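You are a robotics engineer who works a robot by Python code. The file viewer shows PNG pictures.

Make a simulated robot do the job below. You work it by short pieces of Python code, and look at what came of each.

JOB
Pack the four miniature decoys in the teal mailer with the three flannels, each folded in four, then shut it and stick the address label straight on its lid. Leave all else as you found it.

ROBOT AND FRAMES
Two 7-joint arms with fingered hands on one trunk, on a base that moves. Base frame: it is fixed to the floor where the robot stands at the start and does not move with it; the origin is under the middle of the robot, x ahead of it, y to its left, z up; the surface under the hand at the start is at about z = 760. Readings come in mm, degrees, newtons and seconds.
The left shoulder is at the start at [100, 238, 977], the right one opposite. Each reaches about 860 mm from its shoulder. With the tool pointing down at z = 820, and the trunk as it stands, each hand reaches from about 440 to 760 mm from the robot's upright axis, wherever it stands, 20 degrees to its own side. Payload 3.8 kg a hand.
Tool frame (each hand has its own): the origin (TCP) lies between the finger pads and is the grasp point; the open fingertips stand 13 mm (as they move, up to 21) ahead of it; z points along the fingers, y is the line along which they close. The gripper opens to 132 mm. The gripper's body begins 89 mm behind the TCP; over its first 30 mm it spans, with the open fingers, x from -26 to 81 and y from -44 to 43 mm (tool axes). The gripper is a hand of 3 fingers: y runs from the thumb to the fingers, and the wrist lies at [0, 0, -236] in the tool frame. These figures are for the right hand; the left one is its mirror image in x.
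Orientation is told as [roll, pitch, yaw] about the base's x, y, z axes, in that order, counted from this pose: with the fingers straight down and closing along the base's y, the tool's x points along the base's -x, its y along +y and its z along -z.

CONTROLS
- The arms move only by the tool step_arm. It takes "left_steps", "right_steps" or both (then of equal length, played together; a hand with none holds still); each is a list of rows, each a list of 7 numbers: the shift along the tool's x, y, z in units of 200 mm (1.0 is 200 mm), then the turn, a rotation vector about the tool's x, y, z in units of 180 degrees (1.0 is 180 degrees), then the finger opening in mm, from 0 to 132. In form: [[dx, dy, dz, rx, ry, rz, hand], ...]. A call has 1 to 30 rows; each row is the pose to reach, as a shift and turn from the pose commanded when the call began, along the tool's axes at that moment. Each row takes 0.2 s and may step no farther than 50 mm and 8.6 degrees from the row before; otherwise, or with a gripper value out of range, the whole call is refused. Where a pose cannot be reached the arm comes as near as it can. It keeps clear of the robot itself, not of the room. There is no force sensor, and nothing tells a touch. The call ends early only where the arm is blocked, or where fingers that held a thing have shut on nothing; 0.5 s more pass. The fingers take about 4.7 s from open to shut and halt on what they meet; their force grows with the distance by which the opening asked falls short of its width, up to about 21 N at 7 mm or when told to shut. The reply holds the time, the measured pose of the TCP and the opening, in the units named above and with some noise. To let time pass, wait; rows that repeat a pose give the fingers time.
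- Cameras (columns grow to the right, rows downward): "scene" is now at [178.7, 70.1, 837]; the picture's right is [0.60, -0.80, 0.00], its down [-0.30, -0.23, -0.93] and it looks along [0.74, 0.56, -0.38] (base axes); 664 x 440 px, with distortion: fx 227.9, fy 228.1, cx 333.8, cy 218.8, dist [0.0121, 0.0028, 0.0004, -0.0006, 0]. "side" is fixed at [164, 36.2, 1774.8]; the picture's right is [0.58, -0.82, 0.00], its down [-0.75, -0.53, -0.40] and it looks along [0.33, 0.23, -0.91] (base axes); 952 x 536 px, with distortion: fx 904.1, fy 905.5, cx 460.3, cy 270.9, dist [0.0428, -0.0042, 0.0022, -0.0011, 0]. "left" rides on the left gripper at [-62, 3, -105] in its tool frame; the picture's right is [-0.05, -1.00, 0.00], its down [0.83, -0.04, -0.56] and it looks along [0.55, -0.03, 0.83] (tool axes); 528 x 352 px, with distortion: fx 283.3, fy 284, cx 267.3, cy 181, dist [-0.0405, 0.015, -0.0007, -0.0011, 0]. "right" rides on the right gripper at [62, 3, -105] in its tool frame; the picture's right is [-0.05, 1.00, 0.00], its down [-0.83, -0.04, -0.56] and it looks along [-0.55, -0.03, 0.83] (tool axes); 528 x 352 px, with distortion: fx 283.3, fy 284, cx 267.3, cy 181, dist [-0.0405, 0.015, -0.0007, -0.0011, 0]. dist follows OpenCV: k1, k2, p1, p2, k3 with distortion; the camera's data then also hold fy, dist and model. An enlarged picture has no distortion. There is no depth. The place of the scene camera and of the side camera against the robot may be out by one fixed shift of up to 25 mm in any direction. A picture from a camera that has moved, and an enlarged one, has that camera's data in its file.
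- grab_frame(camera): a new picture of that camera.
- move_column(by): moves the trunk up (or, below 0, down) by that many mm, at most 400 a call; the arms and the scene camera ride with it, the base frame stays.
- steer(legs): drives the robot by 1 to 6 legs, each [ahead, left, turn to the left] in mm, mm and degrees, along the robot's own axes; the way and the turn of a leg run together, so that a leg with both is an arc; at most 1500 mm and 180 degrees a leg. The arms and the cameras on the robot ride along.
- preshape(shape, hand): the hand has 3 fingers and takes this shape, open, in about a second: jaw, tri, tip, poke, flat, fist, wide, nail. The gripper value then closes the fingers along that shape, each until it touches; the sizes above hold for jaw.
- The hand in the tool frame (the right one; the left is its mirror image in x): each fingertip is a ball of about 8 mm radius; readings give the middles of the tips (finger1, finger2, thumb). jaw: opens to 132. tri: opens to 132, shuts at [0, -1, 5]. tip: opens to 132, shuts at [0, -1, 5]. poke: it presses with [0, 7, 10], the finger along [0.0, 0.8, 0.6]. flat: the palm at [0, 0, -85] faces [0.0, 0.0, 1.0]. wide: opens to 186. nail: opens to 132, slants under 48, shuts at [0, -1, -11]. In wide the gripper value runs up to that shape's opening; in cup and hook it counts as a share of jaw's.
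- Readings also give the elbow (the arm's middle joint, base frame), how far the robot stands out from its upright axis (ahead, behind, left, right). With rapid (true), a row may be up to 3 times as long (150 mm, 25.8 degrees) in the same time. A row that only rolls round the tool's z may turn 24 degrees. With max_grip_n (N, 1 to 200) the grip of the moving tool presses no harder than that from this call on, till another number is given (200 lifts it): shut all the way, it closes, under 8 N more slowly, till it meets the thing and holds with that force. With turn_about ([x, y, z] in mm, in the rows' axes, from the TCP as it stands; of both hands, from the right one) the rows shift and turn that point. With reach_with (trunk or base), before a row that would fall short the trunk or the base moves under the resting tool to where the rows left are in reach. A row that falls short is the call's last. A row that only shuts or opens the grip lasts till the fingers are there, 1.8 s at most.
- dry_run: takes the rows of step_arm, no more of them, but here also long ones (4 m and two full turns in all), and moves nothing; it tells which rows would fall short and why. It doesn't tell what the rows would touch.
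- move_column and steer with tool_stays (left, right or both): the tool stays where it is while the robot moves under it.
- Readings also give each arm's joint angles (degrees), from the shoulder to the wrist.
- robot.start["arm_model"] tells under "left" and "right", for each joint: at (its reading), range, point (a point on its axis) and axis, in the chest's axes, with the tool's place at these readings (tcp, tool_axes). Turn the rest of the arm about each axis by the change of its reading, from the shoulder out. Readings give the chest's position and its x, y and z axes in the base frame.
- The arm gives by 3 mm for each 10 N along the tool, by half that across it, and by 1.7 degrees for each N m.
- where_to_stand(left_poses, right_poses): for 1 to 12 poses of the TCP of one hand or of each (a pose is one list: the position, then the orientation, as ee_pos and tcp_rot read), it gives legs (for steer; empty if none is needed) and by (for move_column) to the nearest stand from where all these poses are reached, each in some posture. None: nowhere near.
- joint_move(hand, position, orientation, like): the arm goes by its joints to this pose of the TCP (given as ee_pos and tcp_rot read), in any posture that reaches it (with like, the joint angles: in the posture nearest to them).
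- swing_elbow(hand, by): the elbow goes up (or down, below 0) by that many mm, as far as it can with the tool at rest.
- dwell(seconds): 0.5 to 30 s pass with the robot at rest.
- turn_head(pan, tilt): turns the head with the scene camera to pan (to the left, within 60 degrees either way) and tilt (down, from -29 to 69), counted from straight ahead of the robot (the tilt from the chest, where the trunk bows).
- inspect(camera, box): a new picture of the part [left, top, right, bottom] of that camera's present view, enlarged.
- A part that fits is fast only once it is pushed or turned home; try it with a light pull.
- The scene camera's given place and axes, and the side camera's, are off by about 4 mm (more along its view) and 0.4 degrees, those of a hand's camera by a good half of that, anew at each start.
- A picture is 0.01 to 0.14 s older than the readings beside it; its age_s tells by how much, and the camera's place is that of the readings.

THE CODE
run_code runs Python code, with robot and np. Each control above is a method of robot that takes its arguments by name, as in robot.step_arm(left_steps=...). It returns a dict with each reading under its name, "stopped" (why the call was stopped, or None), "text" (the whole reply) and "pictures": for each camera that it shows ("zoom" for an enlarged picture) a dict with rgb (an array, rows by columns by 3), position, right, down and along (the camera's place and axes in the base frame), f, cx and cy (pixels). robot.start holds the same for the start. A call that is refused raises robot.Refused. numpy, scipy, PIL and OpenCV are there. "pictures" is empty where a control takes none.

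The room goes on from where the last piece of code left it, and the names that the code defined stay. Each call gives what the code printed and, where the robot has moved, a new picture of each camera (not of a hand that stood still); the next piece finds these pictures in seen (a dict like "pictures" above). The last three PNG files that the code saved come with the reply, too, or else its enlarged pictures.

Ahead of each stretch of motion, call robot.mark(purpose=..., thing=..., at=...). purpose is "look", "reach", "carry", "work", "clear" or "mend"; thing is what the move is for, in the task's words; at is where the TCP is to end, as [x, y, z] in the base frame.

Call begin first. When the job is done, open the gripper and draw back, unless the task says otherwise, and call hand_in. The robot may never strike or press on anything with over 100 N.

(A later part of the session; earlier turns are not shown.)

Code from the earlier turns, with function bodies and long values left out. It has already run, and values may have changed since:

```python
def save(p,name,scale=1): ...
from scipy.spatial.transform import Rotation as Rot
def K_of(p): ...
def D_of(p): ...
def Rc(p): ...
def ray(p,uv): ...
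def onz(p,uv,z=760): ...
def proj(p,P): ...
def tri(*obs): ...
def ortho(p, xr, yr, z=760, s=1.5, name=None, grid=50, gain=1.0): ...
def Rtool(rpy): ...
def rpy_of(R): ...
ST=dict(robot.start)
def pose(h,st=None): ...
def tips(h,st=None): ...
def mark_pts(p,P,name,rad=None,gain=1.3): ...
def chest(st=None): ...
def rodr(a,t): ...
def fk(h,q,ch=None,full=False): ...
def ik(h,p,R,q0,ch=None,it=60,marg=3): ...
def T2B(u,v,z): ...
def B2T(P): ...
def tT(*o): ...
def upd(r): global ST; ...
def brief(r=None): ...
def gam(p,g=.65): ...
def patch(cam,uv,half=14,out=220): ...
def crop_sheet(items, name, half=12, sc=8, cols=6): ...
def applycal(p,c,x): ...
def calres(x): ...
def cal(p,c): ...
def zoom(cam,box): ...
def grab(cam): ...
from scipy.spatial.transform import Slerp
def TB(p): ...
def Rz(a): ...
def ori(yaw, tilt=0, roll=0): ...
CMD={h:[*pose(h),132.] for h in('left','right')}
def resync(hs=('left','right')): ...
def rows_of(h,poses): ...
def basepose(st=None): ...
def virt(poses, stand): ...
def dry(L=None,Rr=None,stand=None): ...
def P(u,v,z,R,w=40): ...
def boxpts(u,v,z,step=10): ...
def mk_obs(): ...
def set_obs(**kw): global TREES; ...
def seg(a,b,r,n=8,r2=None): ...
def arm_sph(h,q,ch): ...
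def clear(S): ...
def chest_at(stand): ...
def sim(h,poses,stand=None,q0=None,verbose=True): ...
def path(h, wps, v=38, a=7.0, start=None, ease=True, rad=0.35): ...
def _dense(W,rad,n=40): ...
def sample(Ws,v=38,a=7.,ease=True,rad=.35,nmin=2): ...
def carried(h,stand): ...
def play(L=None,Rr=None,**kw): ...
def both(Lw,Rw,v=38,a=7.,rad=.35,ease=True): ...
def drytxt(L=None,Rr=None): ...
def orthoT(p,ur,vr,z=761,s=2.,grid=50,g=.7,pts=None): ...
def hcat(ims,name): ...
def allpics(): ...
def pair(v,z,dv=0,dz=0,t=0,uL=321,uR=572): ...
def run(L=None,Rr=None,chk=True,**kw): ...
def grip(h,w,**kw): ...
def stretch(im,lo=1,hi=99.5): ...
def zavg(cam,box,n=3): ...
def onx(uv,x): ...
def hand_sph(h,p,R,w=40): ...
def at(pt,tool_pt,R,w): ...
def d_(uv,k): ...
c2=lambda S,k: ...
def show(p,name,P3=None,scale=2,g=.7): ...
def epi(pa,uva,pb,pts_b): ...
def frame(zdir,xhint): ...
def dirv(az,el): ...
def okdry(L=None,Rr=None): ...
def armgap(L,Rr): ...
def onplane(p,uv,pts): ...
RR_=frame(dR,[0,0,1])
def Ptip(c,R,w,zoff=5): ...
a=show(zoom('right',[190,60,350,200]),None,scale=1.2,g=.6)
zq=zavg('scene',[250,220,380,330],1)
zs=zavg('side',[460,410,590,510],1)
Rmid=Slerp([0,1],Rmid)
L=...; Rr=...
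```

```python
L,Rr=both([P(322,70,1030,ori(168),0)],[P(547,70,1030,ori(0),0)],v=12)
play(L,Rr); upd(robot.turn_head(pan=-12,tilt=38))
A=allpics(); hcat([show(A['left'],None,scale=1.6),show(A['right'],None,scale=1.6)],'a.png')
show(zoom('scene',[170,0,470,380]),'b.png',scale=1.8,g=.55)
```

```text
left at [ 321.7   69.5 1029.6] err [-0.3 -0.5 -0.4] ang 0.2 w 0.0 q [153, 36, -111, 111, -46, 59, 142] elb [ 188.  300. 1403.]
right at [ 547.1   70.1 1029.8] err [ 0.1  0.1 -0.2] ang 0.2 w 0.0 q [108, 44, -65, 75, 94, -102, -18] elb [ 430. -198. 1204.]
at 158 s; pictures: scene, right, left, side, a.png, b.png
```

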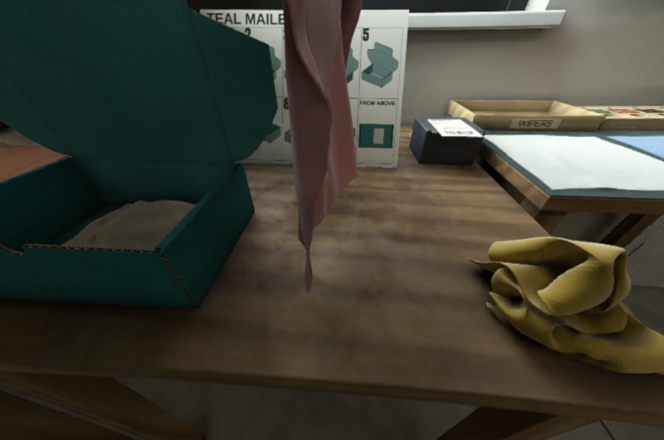

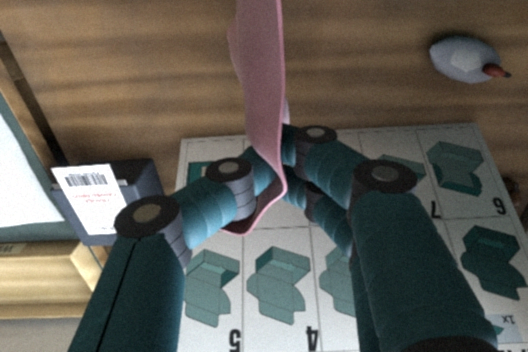

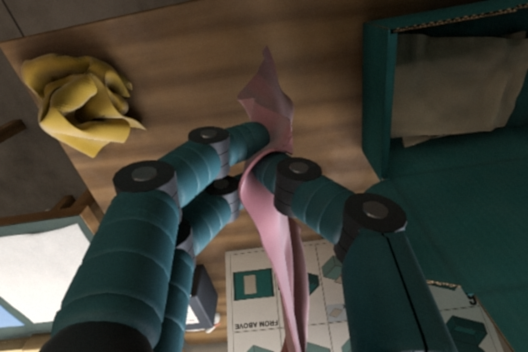

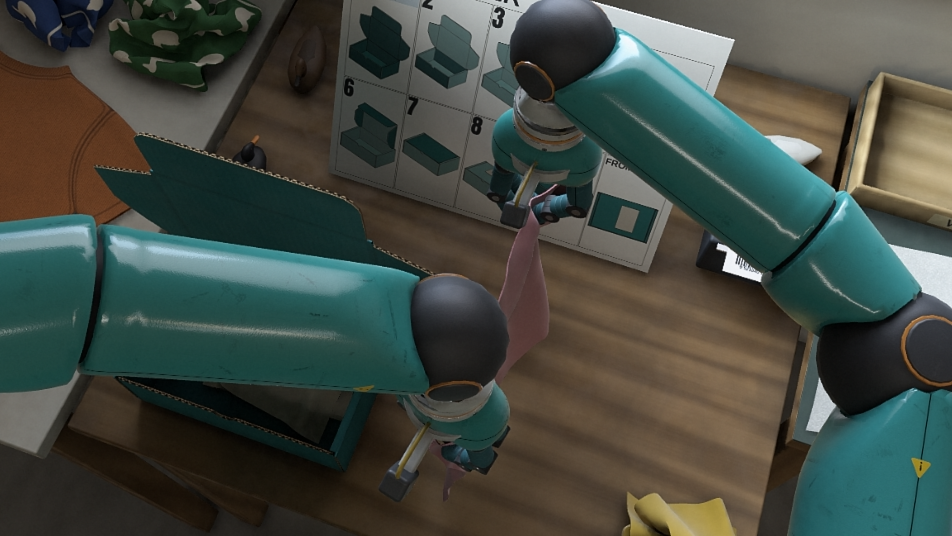

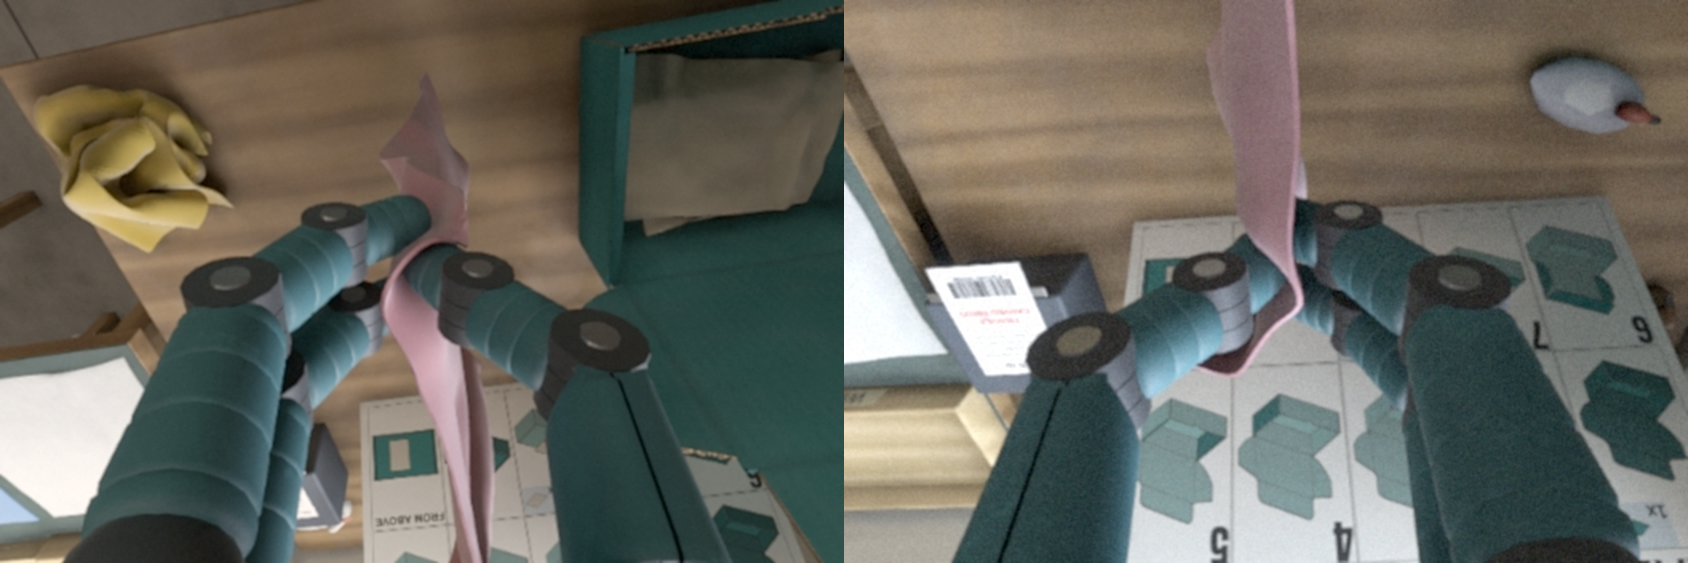

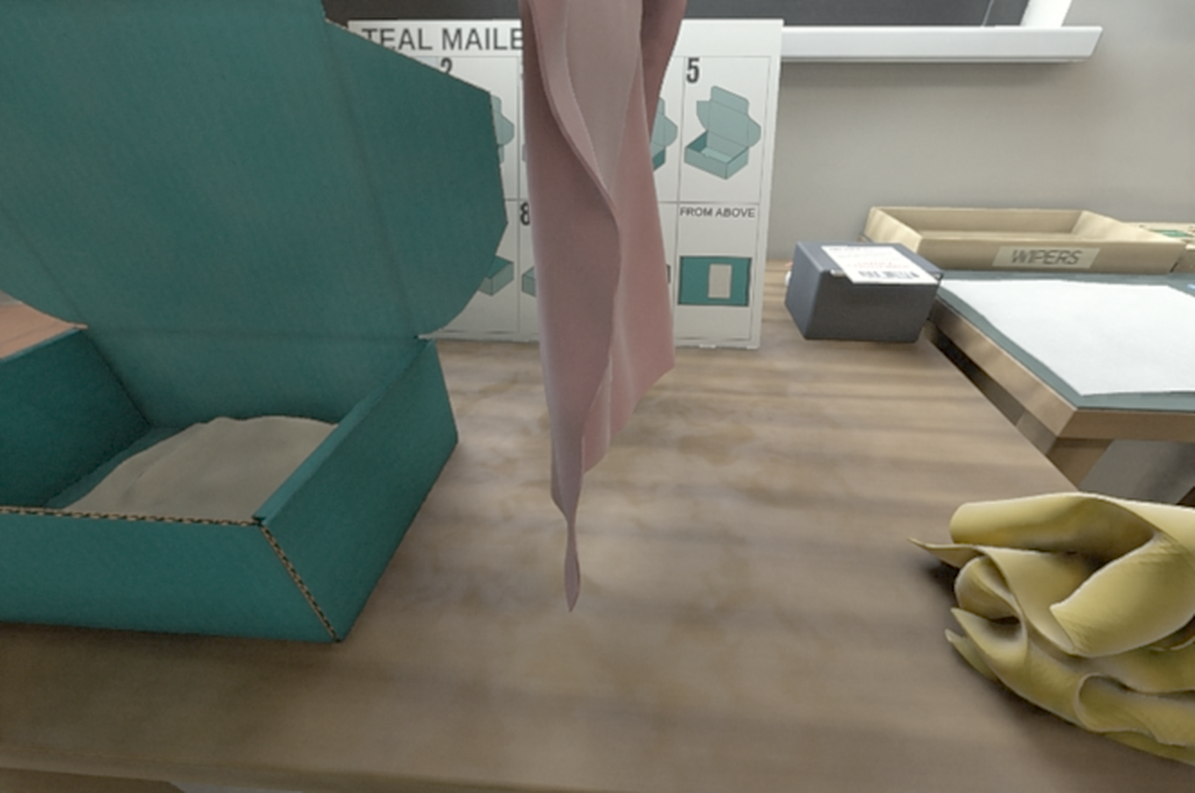

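```python
print('near',tT((A['scene'],(309,293)),(A['side'],(446,499)),(A['left'],(266,45))))
print('far',tT((A['scene'],(356,178)),(A['side'],(549,333))))
zs=zoom('side',[480,170,600,380]); zq=zoom('scene',[290,0,400,230]); hcat([show(zs,None,scale=1.1),show(zq,None,scale=1.3,g=.55)],'a.png')
```

```text
near (array([307.,  73., 801.]), [2.1, 3.7, 3.7])
far (array([523.,  31., 803.]), [2.1, 2.1])
at 158 s; pictures: a.png
```

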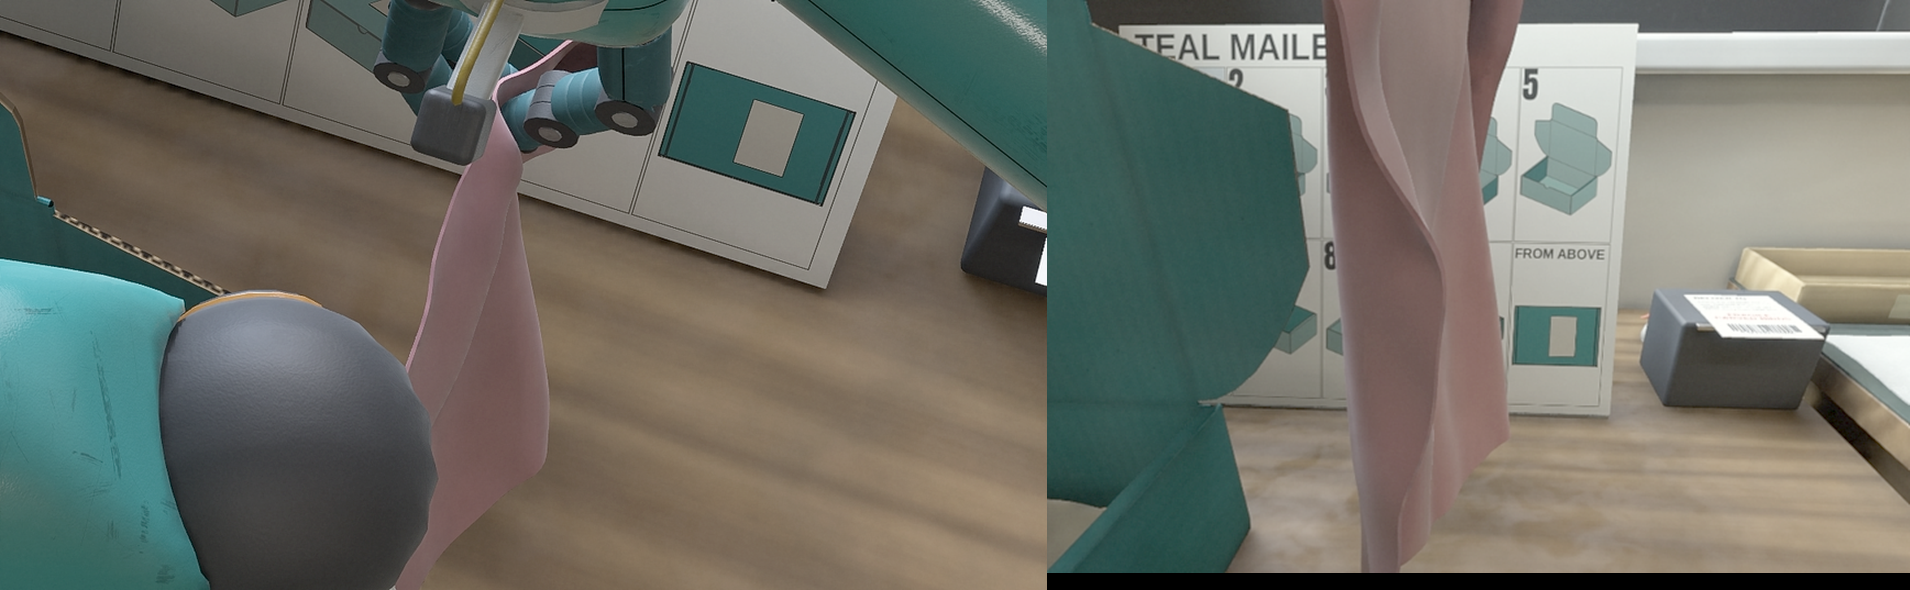

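```python
def pair(v,z,uL=318,uR=558,roll=0,dv=0,dz=0): return P(uL,v,z,ori(168,0,roll),0),P(uR,v+dv,z+dz,ori(0,0,-roll*.6),0)
W=[pair(118,1012,dv=4),pair(105,980,dv=6),pair(-45,868)]
L1,R1=both([w[0] for w in W],[w[1] for w in W],v=20,a=5,rad=.4)
W=[pair(-45,868),pair(10,850,roll=8),pair(55,805,roll=18)]
L2,R2=sample([[w[0] for w in W],[w[1] for w in W]],v=18,a=5,rad=.45)
L=L1+L2;Rr=R1+R2; print(len(L),B2T(L[-1][1][:,2]).round(2),B2T(Rr[-1][1][:,2]).round(2))
robot.mark(purpose='work',thing='pink flannel, first fold',at=list(TB([558,55,805])))
run(L,Rr)
A=allpics(); hcat([orthoT(A[c],(230,680),(-130,250),s=1.5) for c in('side','scene','left')],'a.png')
```

```text
24 [-0.06 -0.3  -0.95] [ 0.   -0.19 -0.98]
left ikerr 0.2 head 118 qend [ 127.   27. -125.  111.  -66.   22.  145.] {}
right ikerr 0.3 head 295 qend [ 92.  32. -77.  65.  80. -90. -21.] {'hlid': (37, 23)}
left at [321.5  55.8 806. ] err [3.5 0.8 1. ] ang 0.6 w 0.0 q [127, 27, -125, 111, -65, 22, 145] elb [ 275.  308. 1262.]
right at [555.6  56.2 804.6] err [-2.4  1.2 -0.4] ang 0.2 w 0.0 q [92, 32, -76, 65, 80, -90, -20] elb [ 424. -162. 1093.]
at 164 s; pictures: scene, right, left, side, a.png
```

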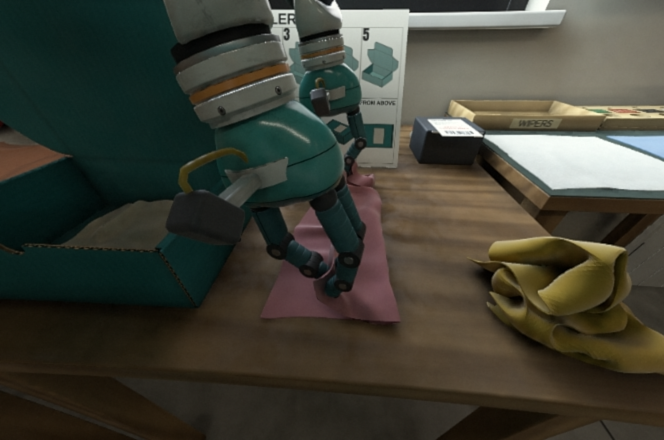

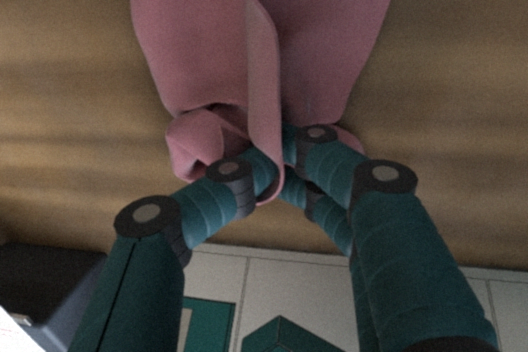

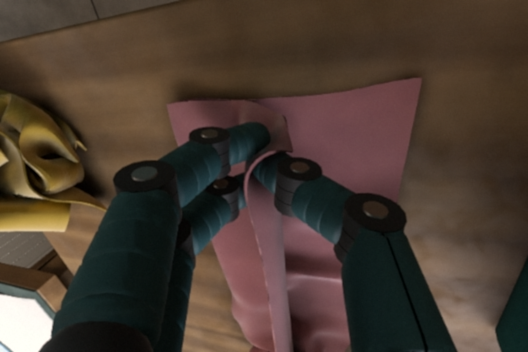

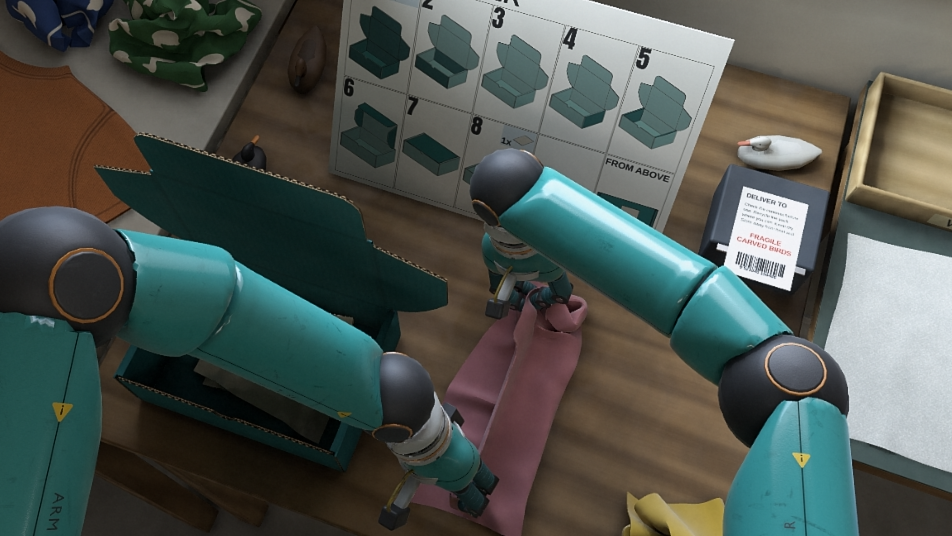

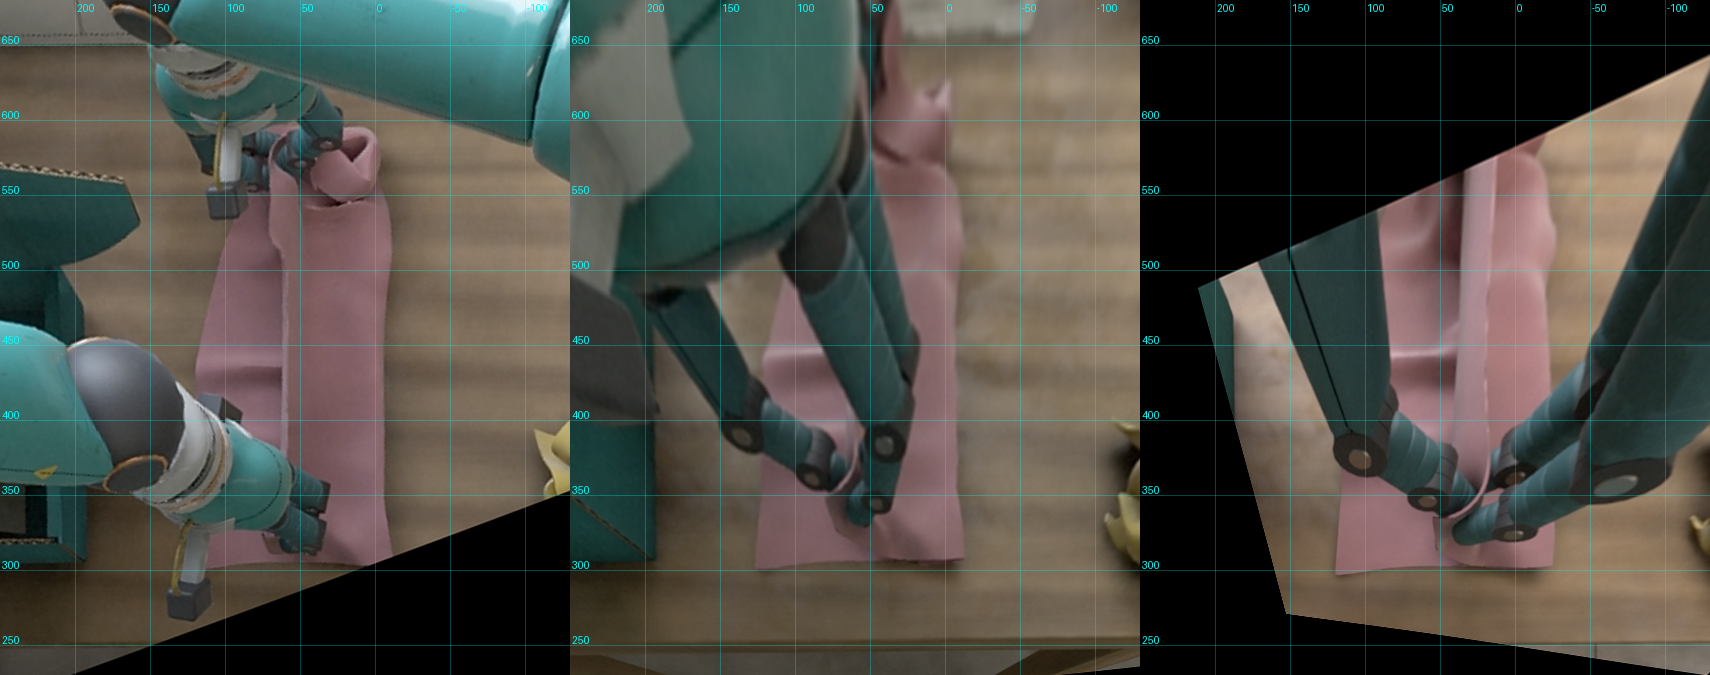

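```python
zs=zavg('side',[480,265,620,365],2); zr=zavg('right',[120,40,400,230],2); zq=zavg('scene',[320,150,410,215],2)
show(zs,'a.png',scale=1.2,g=.6); show(zr,'b.png',scale=2,g=.6); show(zq,'c.png',scale=1.5,g=.6)
```

```text
at 164 s; pictures: a.png, b.png, c.png
```

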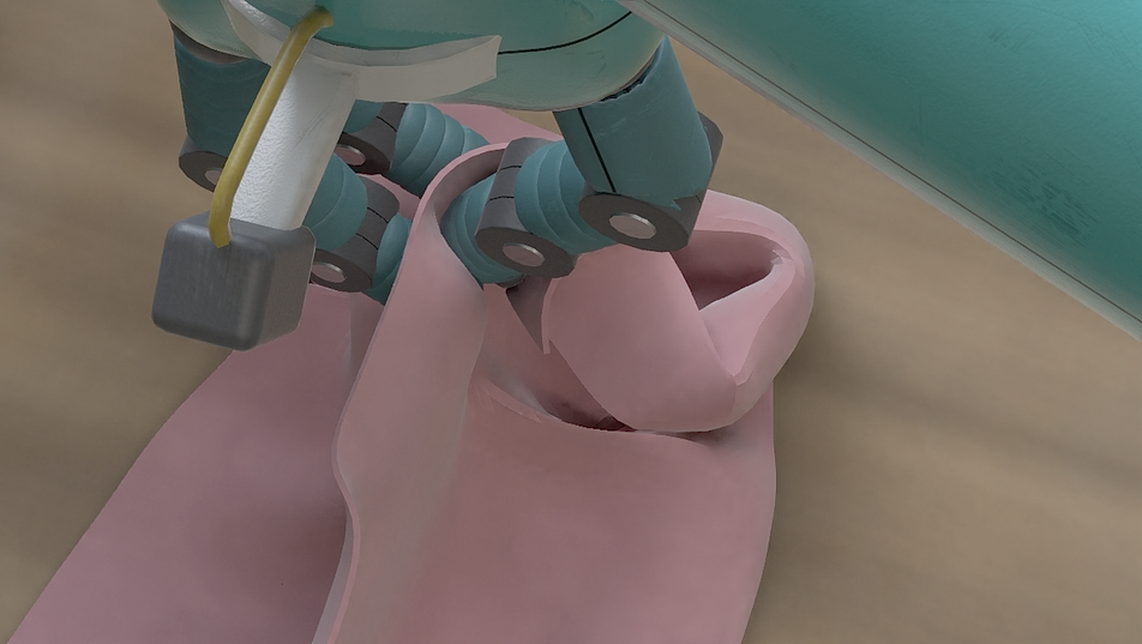

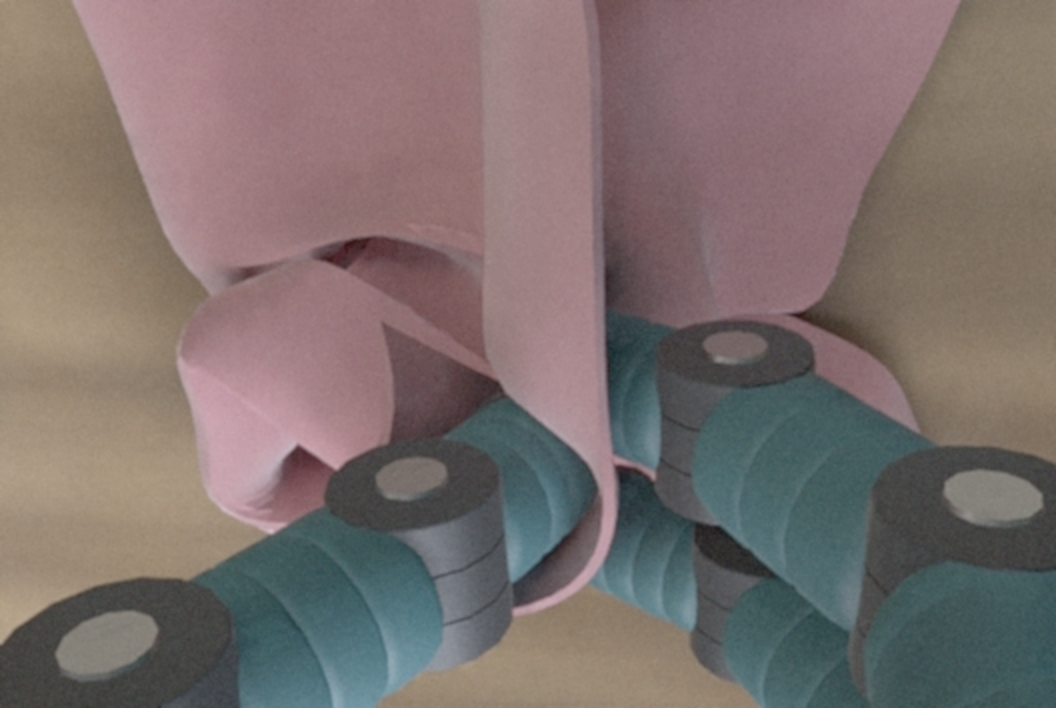

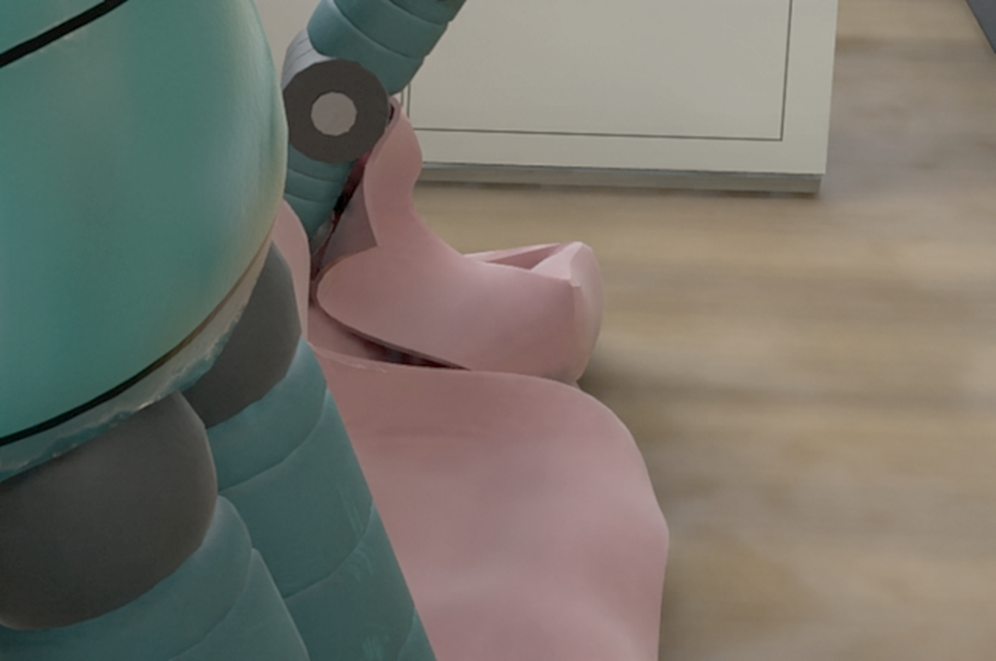

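```python
robot.mark(purpose='mend',thing='pink flannel, far corner',at=list(TB([560,70,860])))
play(None,path('right',[P(546,68,795,ori(0,0,-8),0)],v=14))
grip('right',16)
run(None,path('right',[P(556,68,825,ori(10,0,-4),16),P(562,60,865,ori(40),30)],v=18))
zs=zavg('side',[480,255,630,365],2); zr=zavg('right',[120,0,400,200],2); zq=zavg('scene',[300,150,410,225],2)
show(zs,'a.png',scale=1.2,g=.6); show(zr,'b.png',scale=2,g=.6); show(zq,'c.png',scale=1.5,g=.6)
```

```text
right at [546.3  67.8 795.4] err [ 0.3 -0.2  0.4] ang 0.3 w 0.0 q [91, 32, -76, 67, 79, -88, -19] elb [ 423. -165. 1086.]
right grip 17.0 [[12.0, 15.9, 4.9], [-11.9, 16.2, 4.7], [0.3, -18.4, 4.1]] err [ 0.4 -0.4  0.4] t 165.6 None
right ikerr 0.3 head 299 qend [ 94.  41. -71.  75.  85. -87. -60.] {'hlid': (32, 0)}
right at [562.4  59.4 865.7] err [ 0.4 -0.6  0.7] ang 0.1 w 30.2 q [94, 41, -71, 75, 85, -87, -60] elb [ 432. -209. 1121.]
at 168 s; pictures: scene, right, left, side, a.png, b.png, c.png
```

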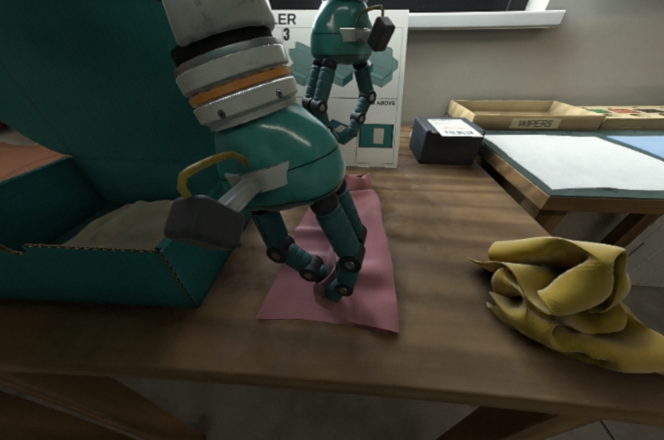

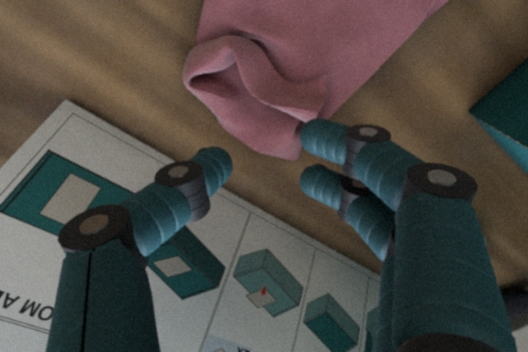

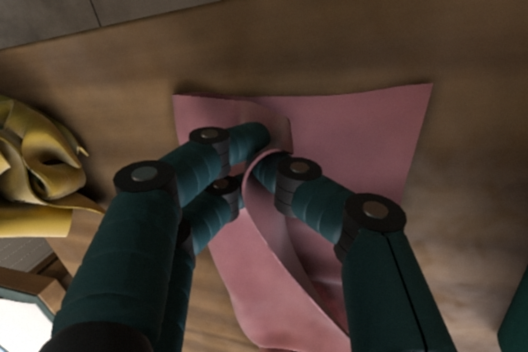

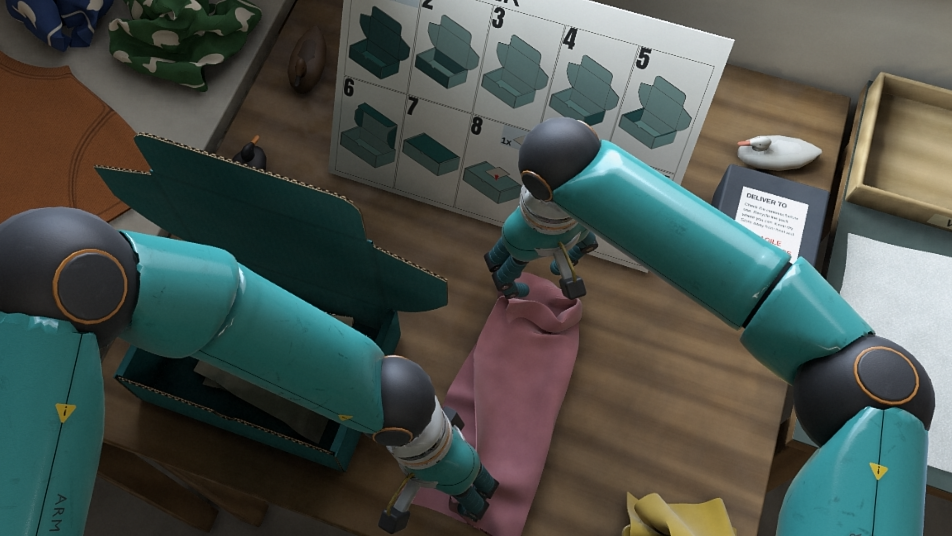

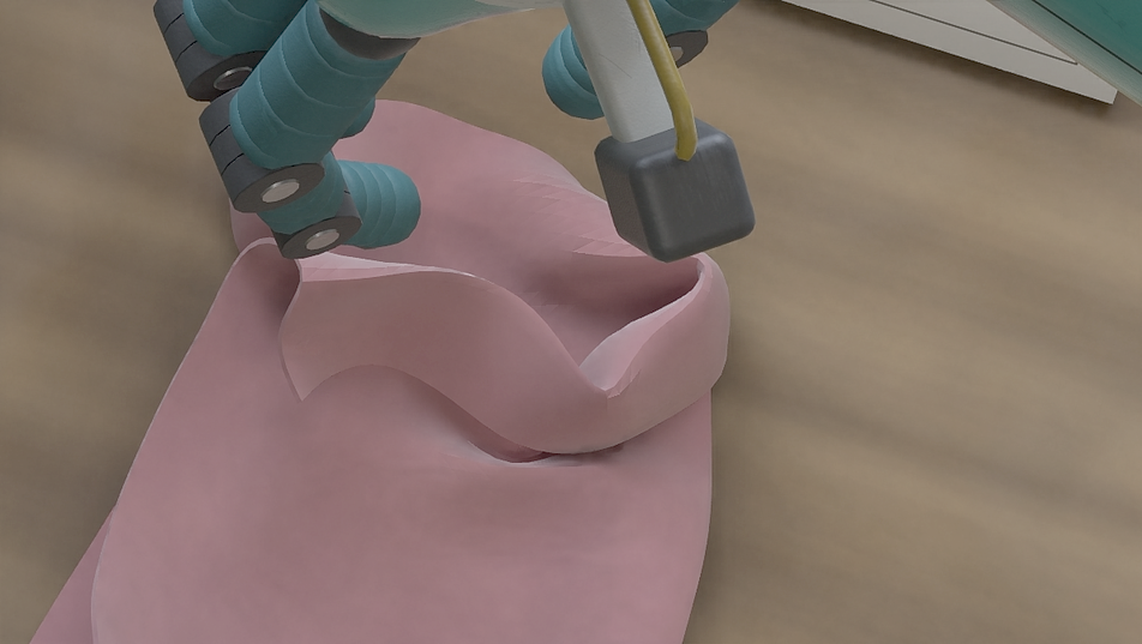

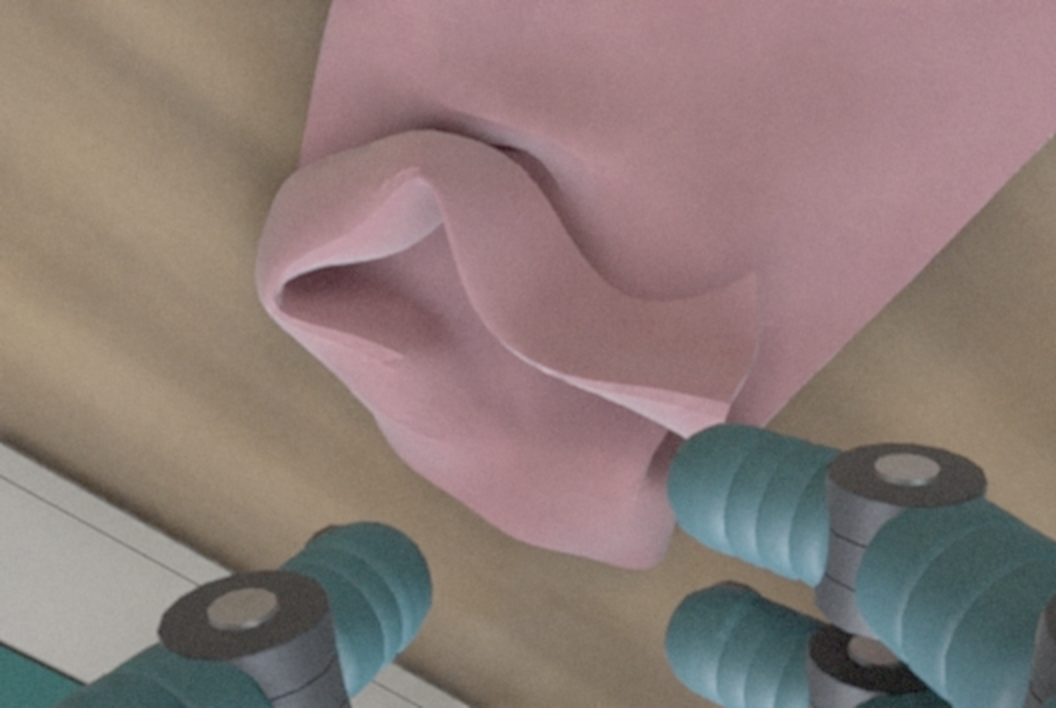

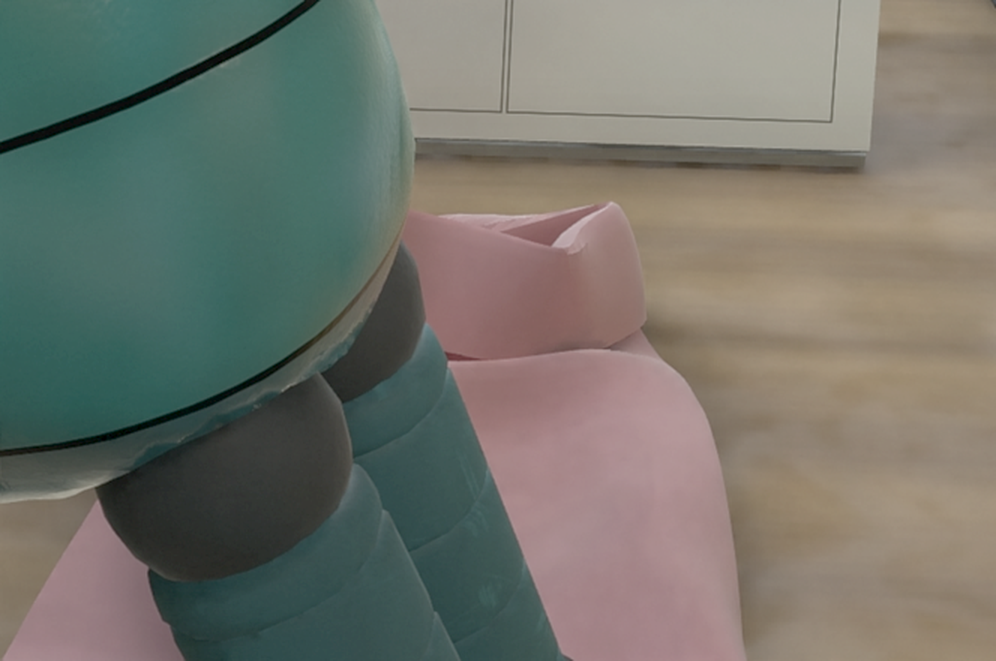

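```python
print('corner',tT((zs,d_((303,400),1.2)),(zr,d_((755,272),2))))
print('ridge L',tT((zs,d_((302,280),1.2)),(zr,d_((727,405),2))))
print('ridge mid',tT((zs,d_((607,397),1.2)),(zr,d_((418,170),2)),(zq,d_((570,252),1.5))))
print('ridge R',tT((zs,d_((703,257),1.2)),(zr,d_((275,305),2)),(zq,d_((612,203),1.5))))
hcat([orthoT(z_,(490,630),(-30,120),z=765,s=5,grid=10,g=.6) for z_ in (zs,zr)],'a.png')
```

```text
corner (array([524.,  76., 787.]), [0.1, 0.1])
ridge L (array([542.,  84., 802.]), [0.3, 0.3])
ridge mid (array([545.,  20., 790.]), [1.1, 1.0, 0.3])
ridge R (array([583.,  11., 783.]), [0.8, 0.5, 1.0])
at 168 s; pictures: a.png
```

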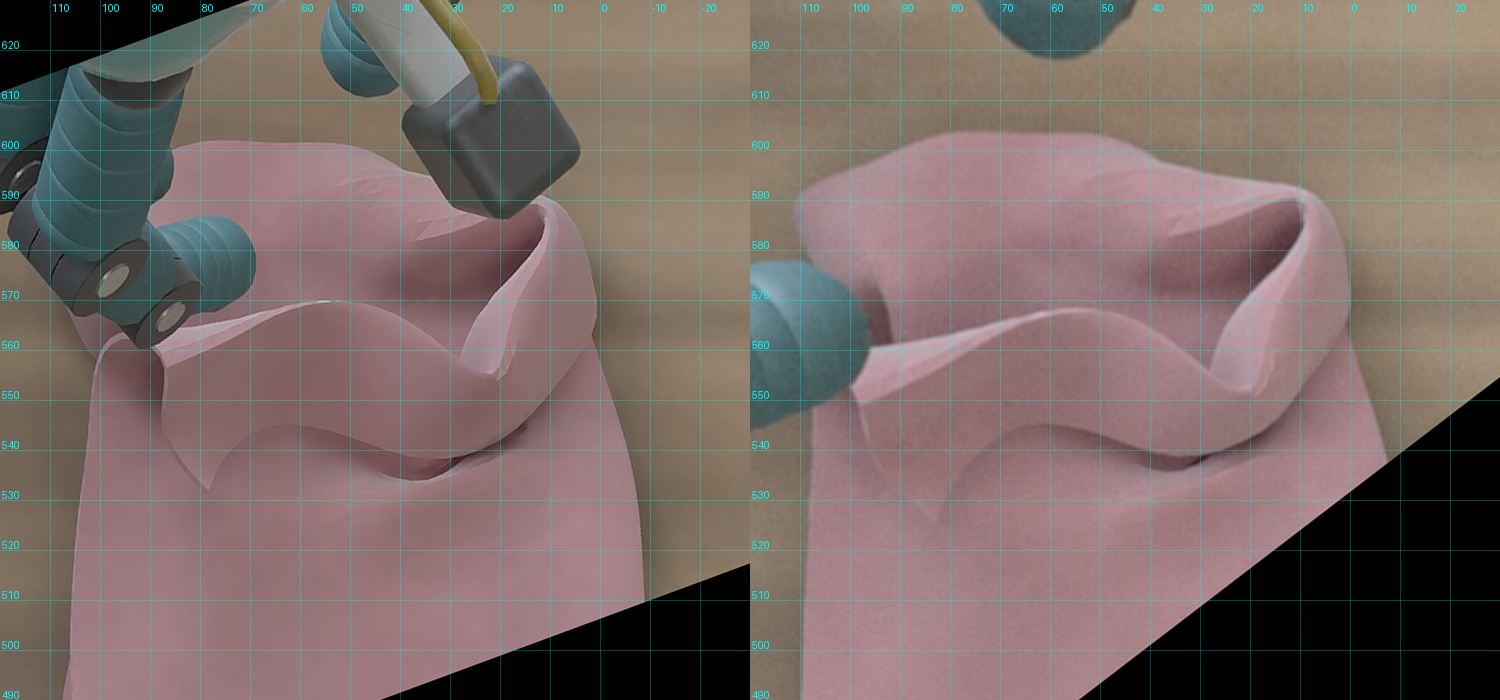

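```python
Rt=ori(-85)
robot.mark(purpose='mend',thing='pink flannel, far corner',at=list(TB([550,68,813])))
Rr=path('right',[P(545,66,830,ori(-70),50),P(541,68,810,Rt,50),P(541,68,783,Rt,50)],v=16,a=8,rad=.3); print(len(Rr))
armgap([tuple(CMD['left'])]*len(Rr),Rr); run(None,Rr)
zr=zavg('right',[110,30,420,230],2); zs=zavg('side',[450,240,620,365],1)
hcat([show(zr,None,scale=1.8,g=.6),show(zs,None,tips('right'),scale=1,g=.6)],'a.png')
```

```text
19
arm gap (98, 6) pinch distance [250, 249, 247, 245, 244, 242, 240, 239, 237, 236, 234, 232, 231, 229, 227, 225, 223, 224, 224]
right ikerr 0.2 head 311 qend [ 85.  37. -70.  74.  76. -82.  67.] {'hlid': (16, 10)}
right at [541.3  68.  783.1] err [0.3 0.  0.1] ang 0.3 w 49.8 q [85, 37, -71, 74, 77, -82, 67] elb [ 422. -201. 1068.]
at 172 s; pictures: scene, right, side, a.png
```

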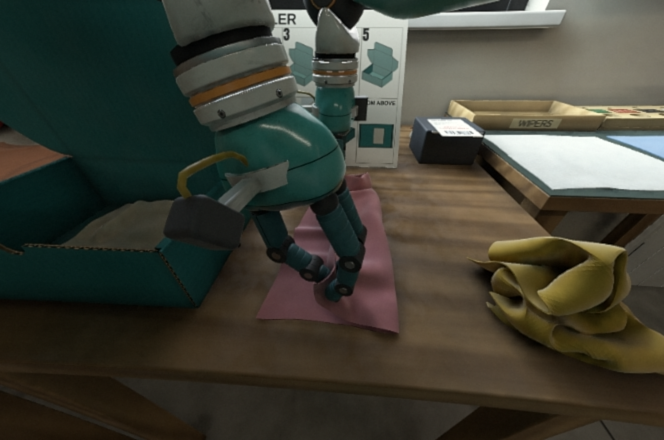

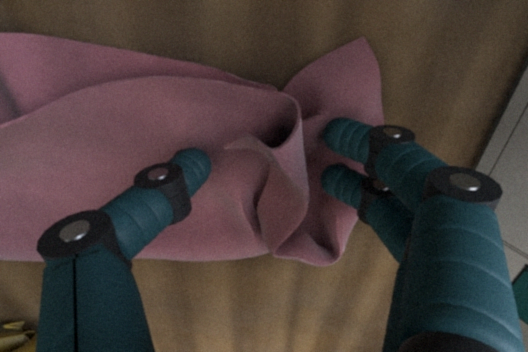

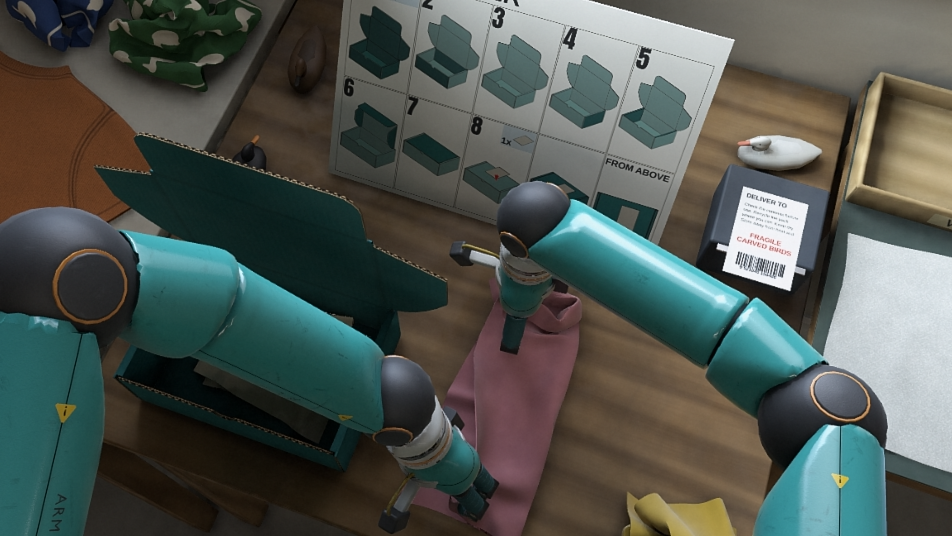

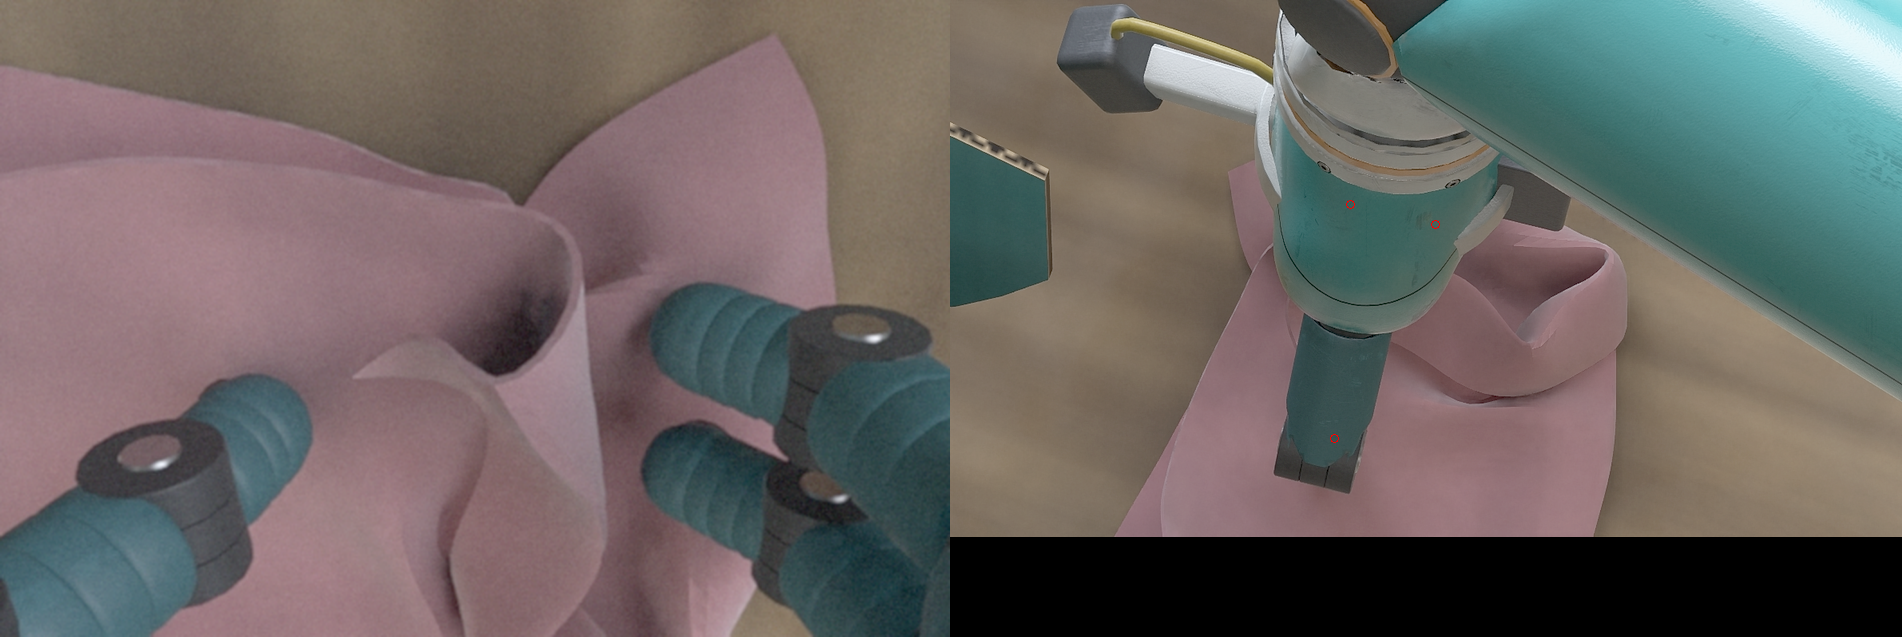

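```python
Rr=[P(541+4*f,68+8*min(1,f*2),783,Rt,14) for f in np.linspace(.15,1,7)]
play(None,Rr)
a=show(zoom('right',[170,50,380,220]),None,scale=1.2,g=.6)
play(None,path('right',[P(549,75,798,Rt,10),P(553,73,811,Rt,10)],v=8))
b=show(zoom('right',[170,50,380,220]),None,scale=1.2,g=.6)
hcat([a,b,show(zavg('side',[470,240,620,350],1),None,tips('right'),scale=.75,g=.6)],'a.png')
```

```text
right at [544.7  75.8 783.2] err [-0.3 -0.2  0.2] ang 0.3 w 8.0 q [86, 35, -71, 71, 77, -82, 66] elb [ 422. -191. 1068.]
right at [553.1  72.8 811. ] err [ 0.1 -0.2  0. ] ang 0.4 w 11.0 q [88, 36, -69, 72, 79, -85, 65] elb [ 425. -194. 1082.]
at 176 s; pictures: scene, right, side, a.png
```

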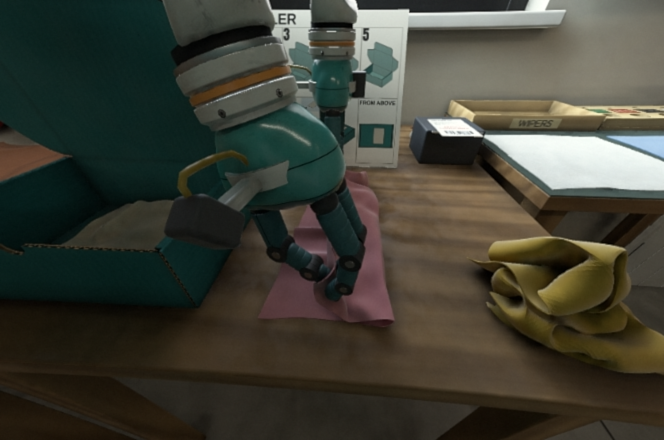

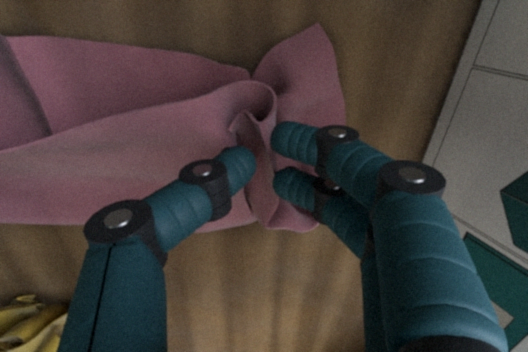

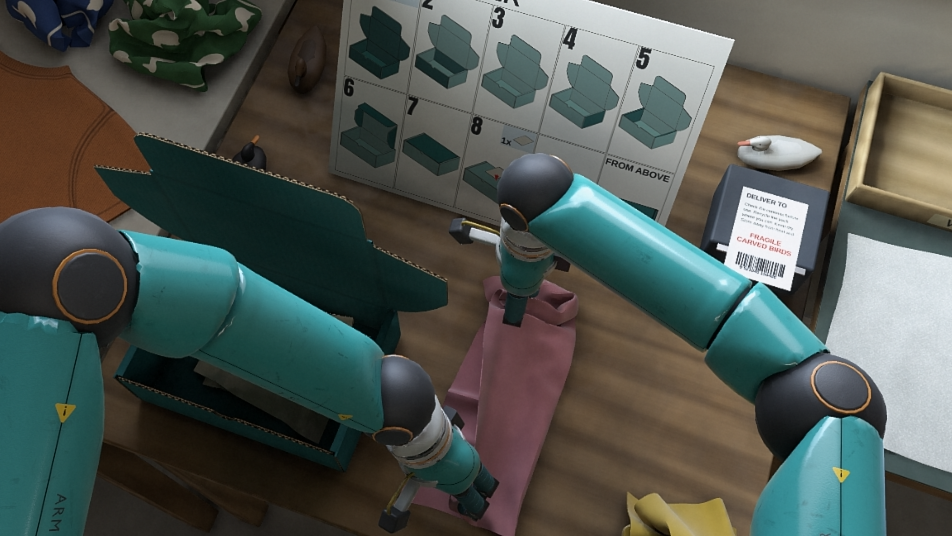

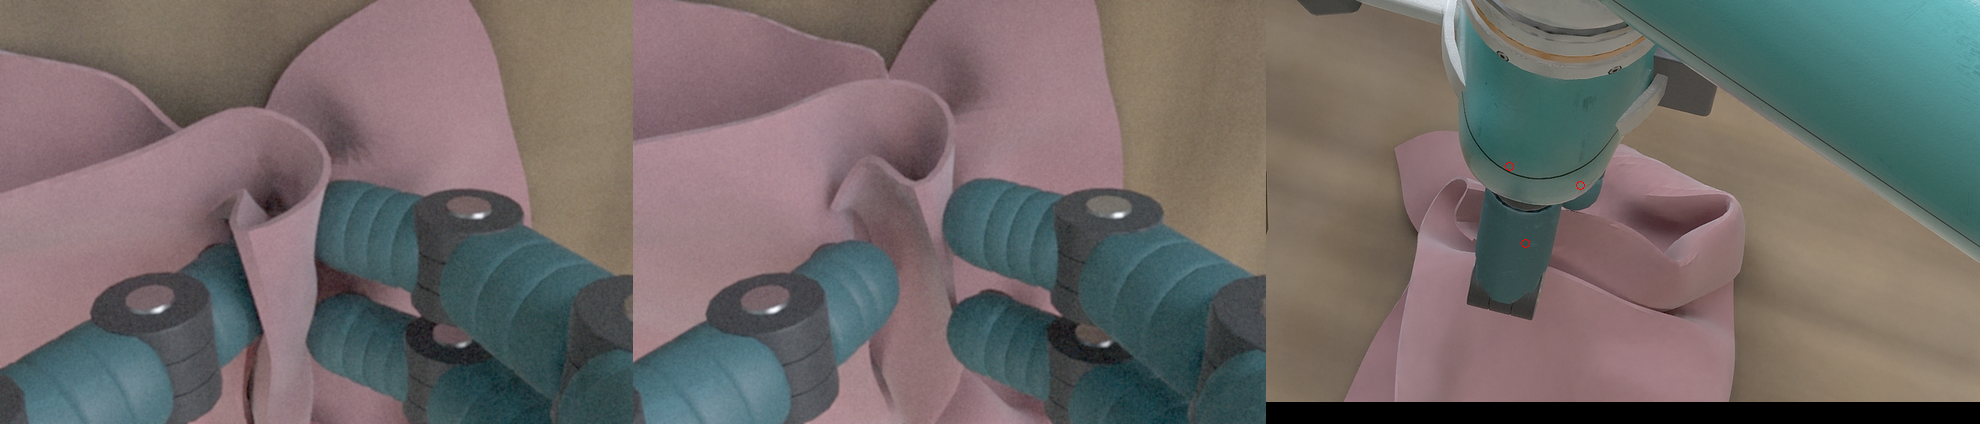

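```python
Rt=ori(-90)
Rr=path('right',[P(535,76,822,Rt,3),P(522,76,815,Rt,3),P(545,78,800,Rt,3),P(574,80,776,Rt,3)],v=12,rad=.4)
run(None,Rr)
a=show(zoom('right',[130,20,400,230]),None,scale=1.5,g=.6)
hcat([a,show(zavg('side',[470,230,620,350],1),None,tips('right'),scale=.9,g=.6)],'a.png')
```

```text
right ikerr 0.3 head 291 qend [ 87.  31. -70.  61.  77. -81.  64.] {'hlid': (35, 2)}
right at [574.4  80.  776.3] err [ 0.4 -0.   0.3] ang 0.2 w 0.0 q [86, 31, -69, 61, 76, -82, 64] elb [ 418. -170. 1063.]
at 178 s; pictures: scene, right, side, a.png
```

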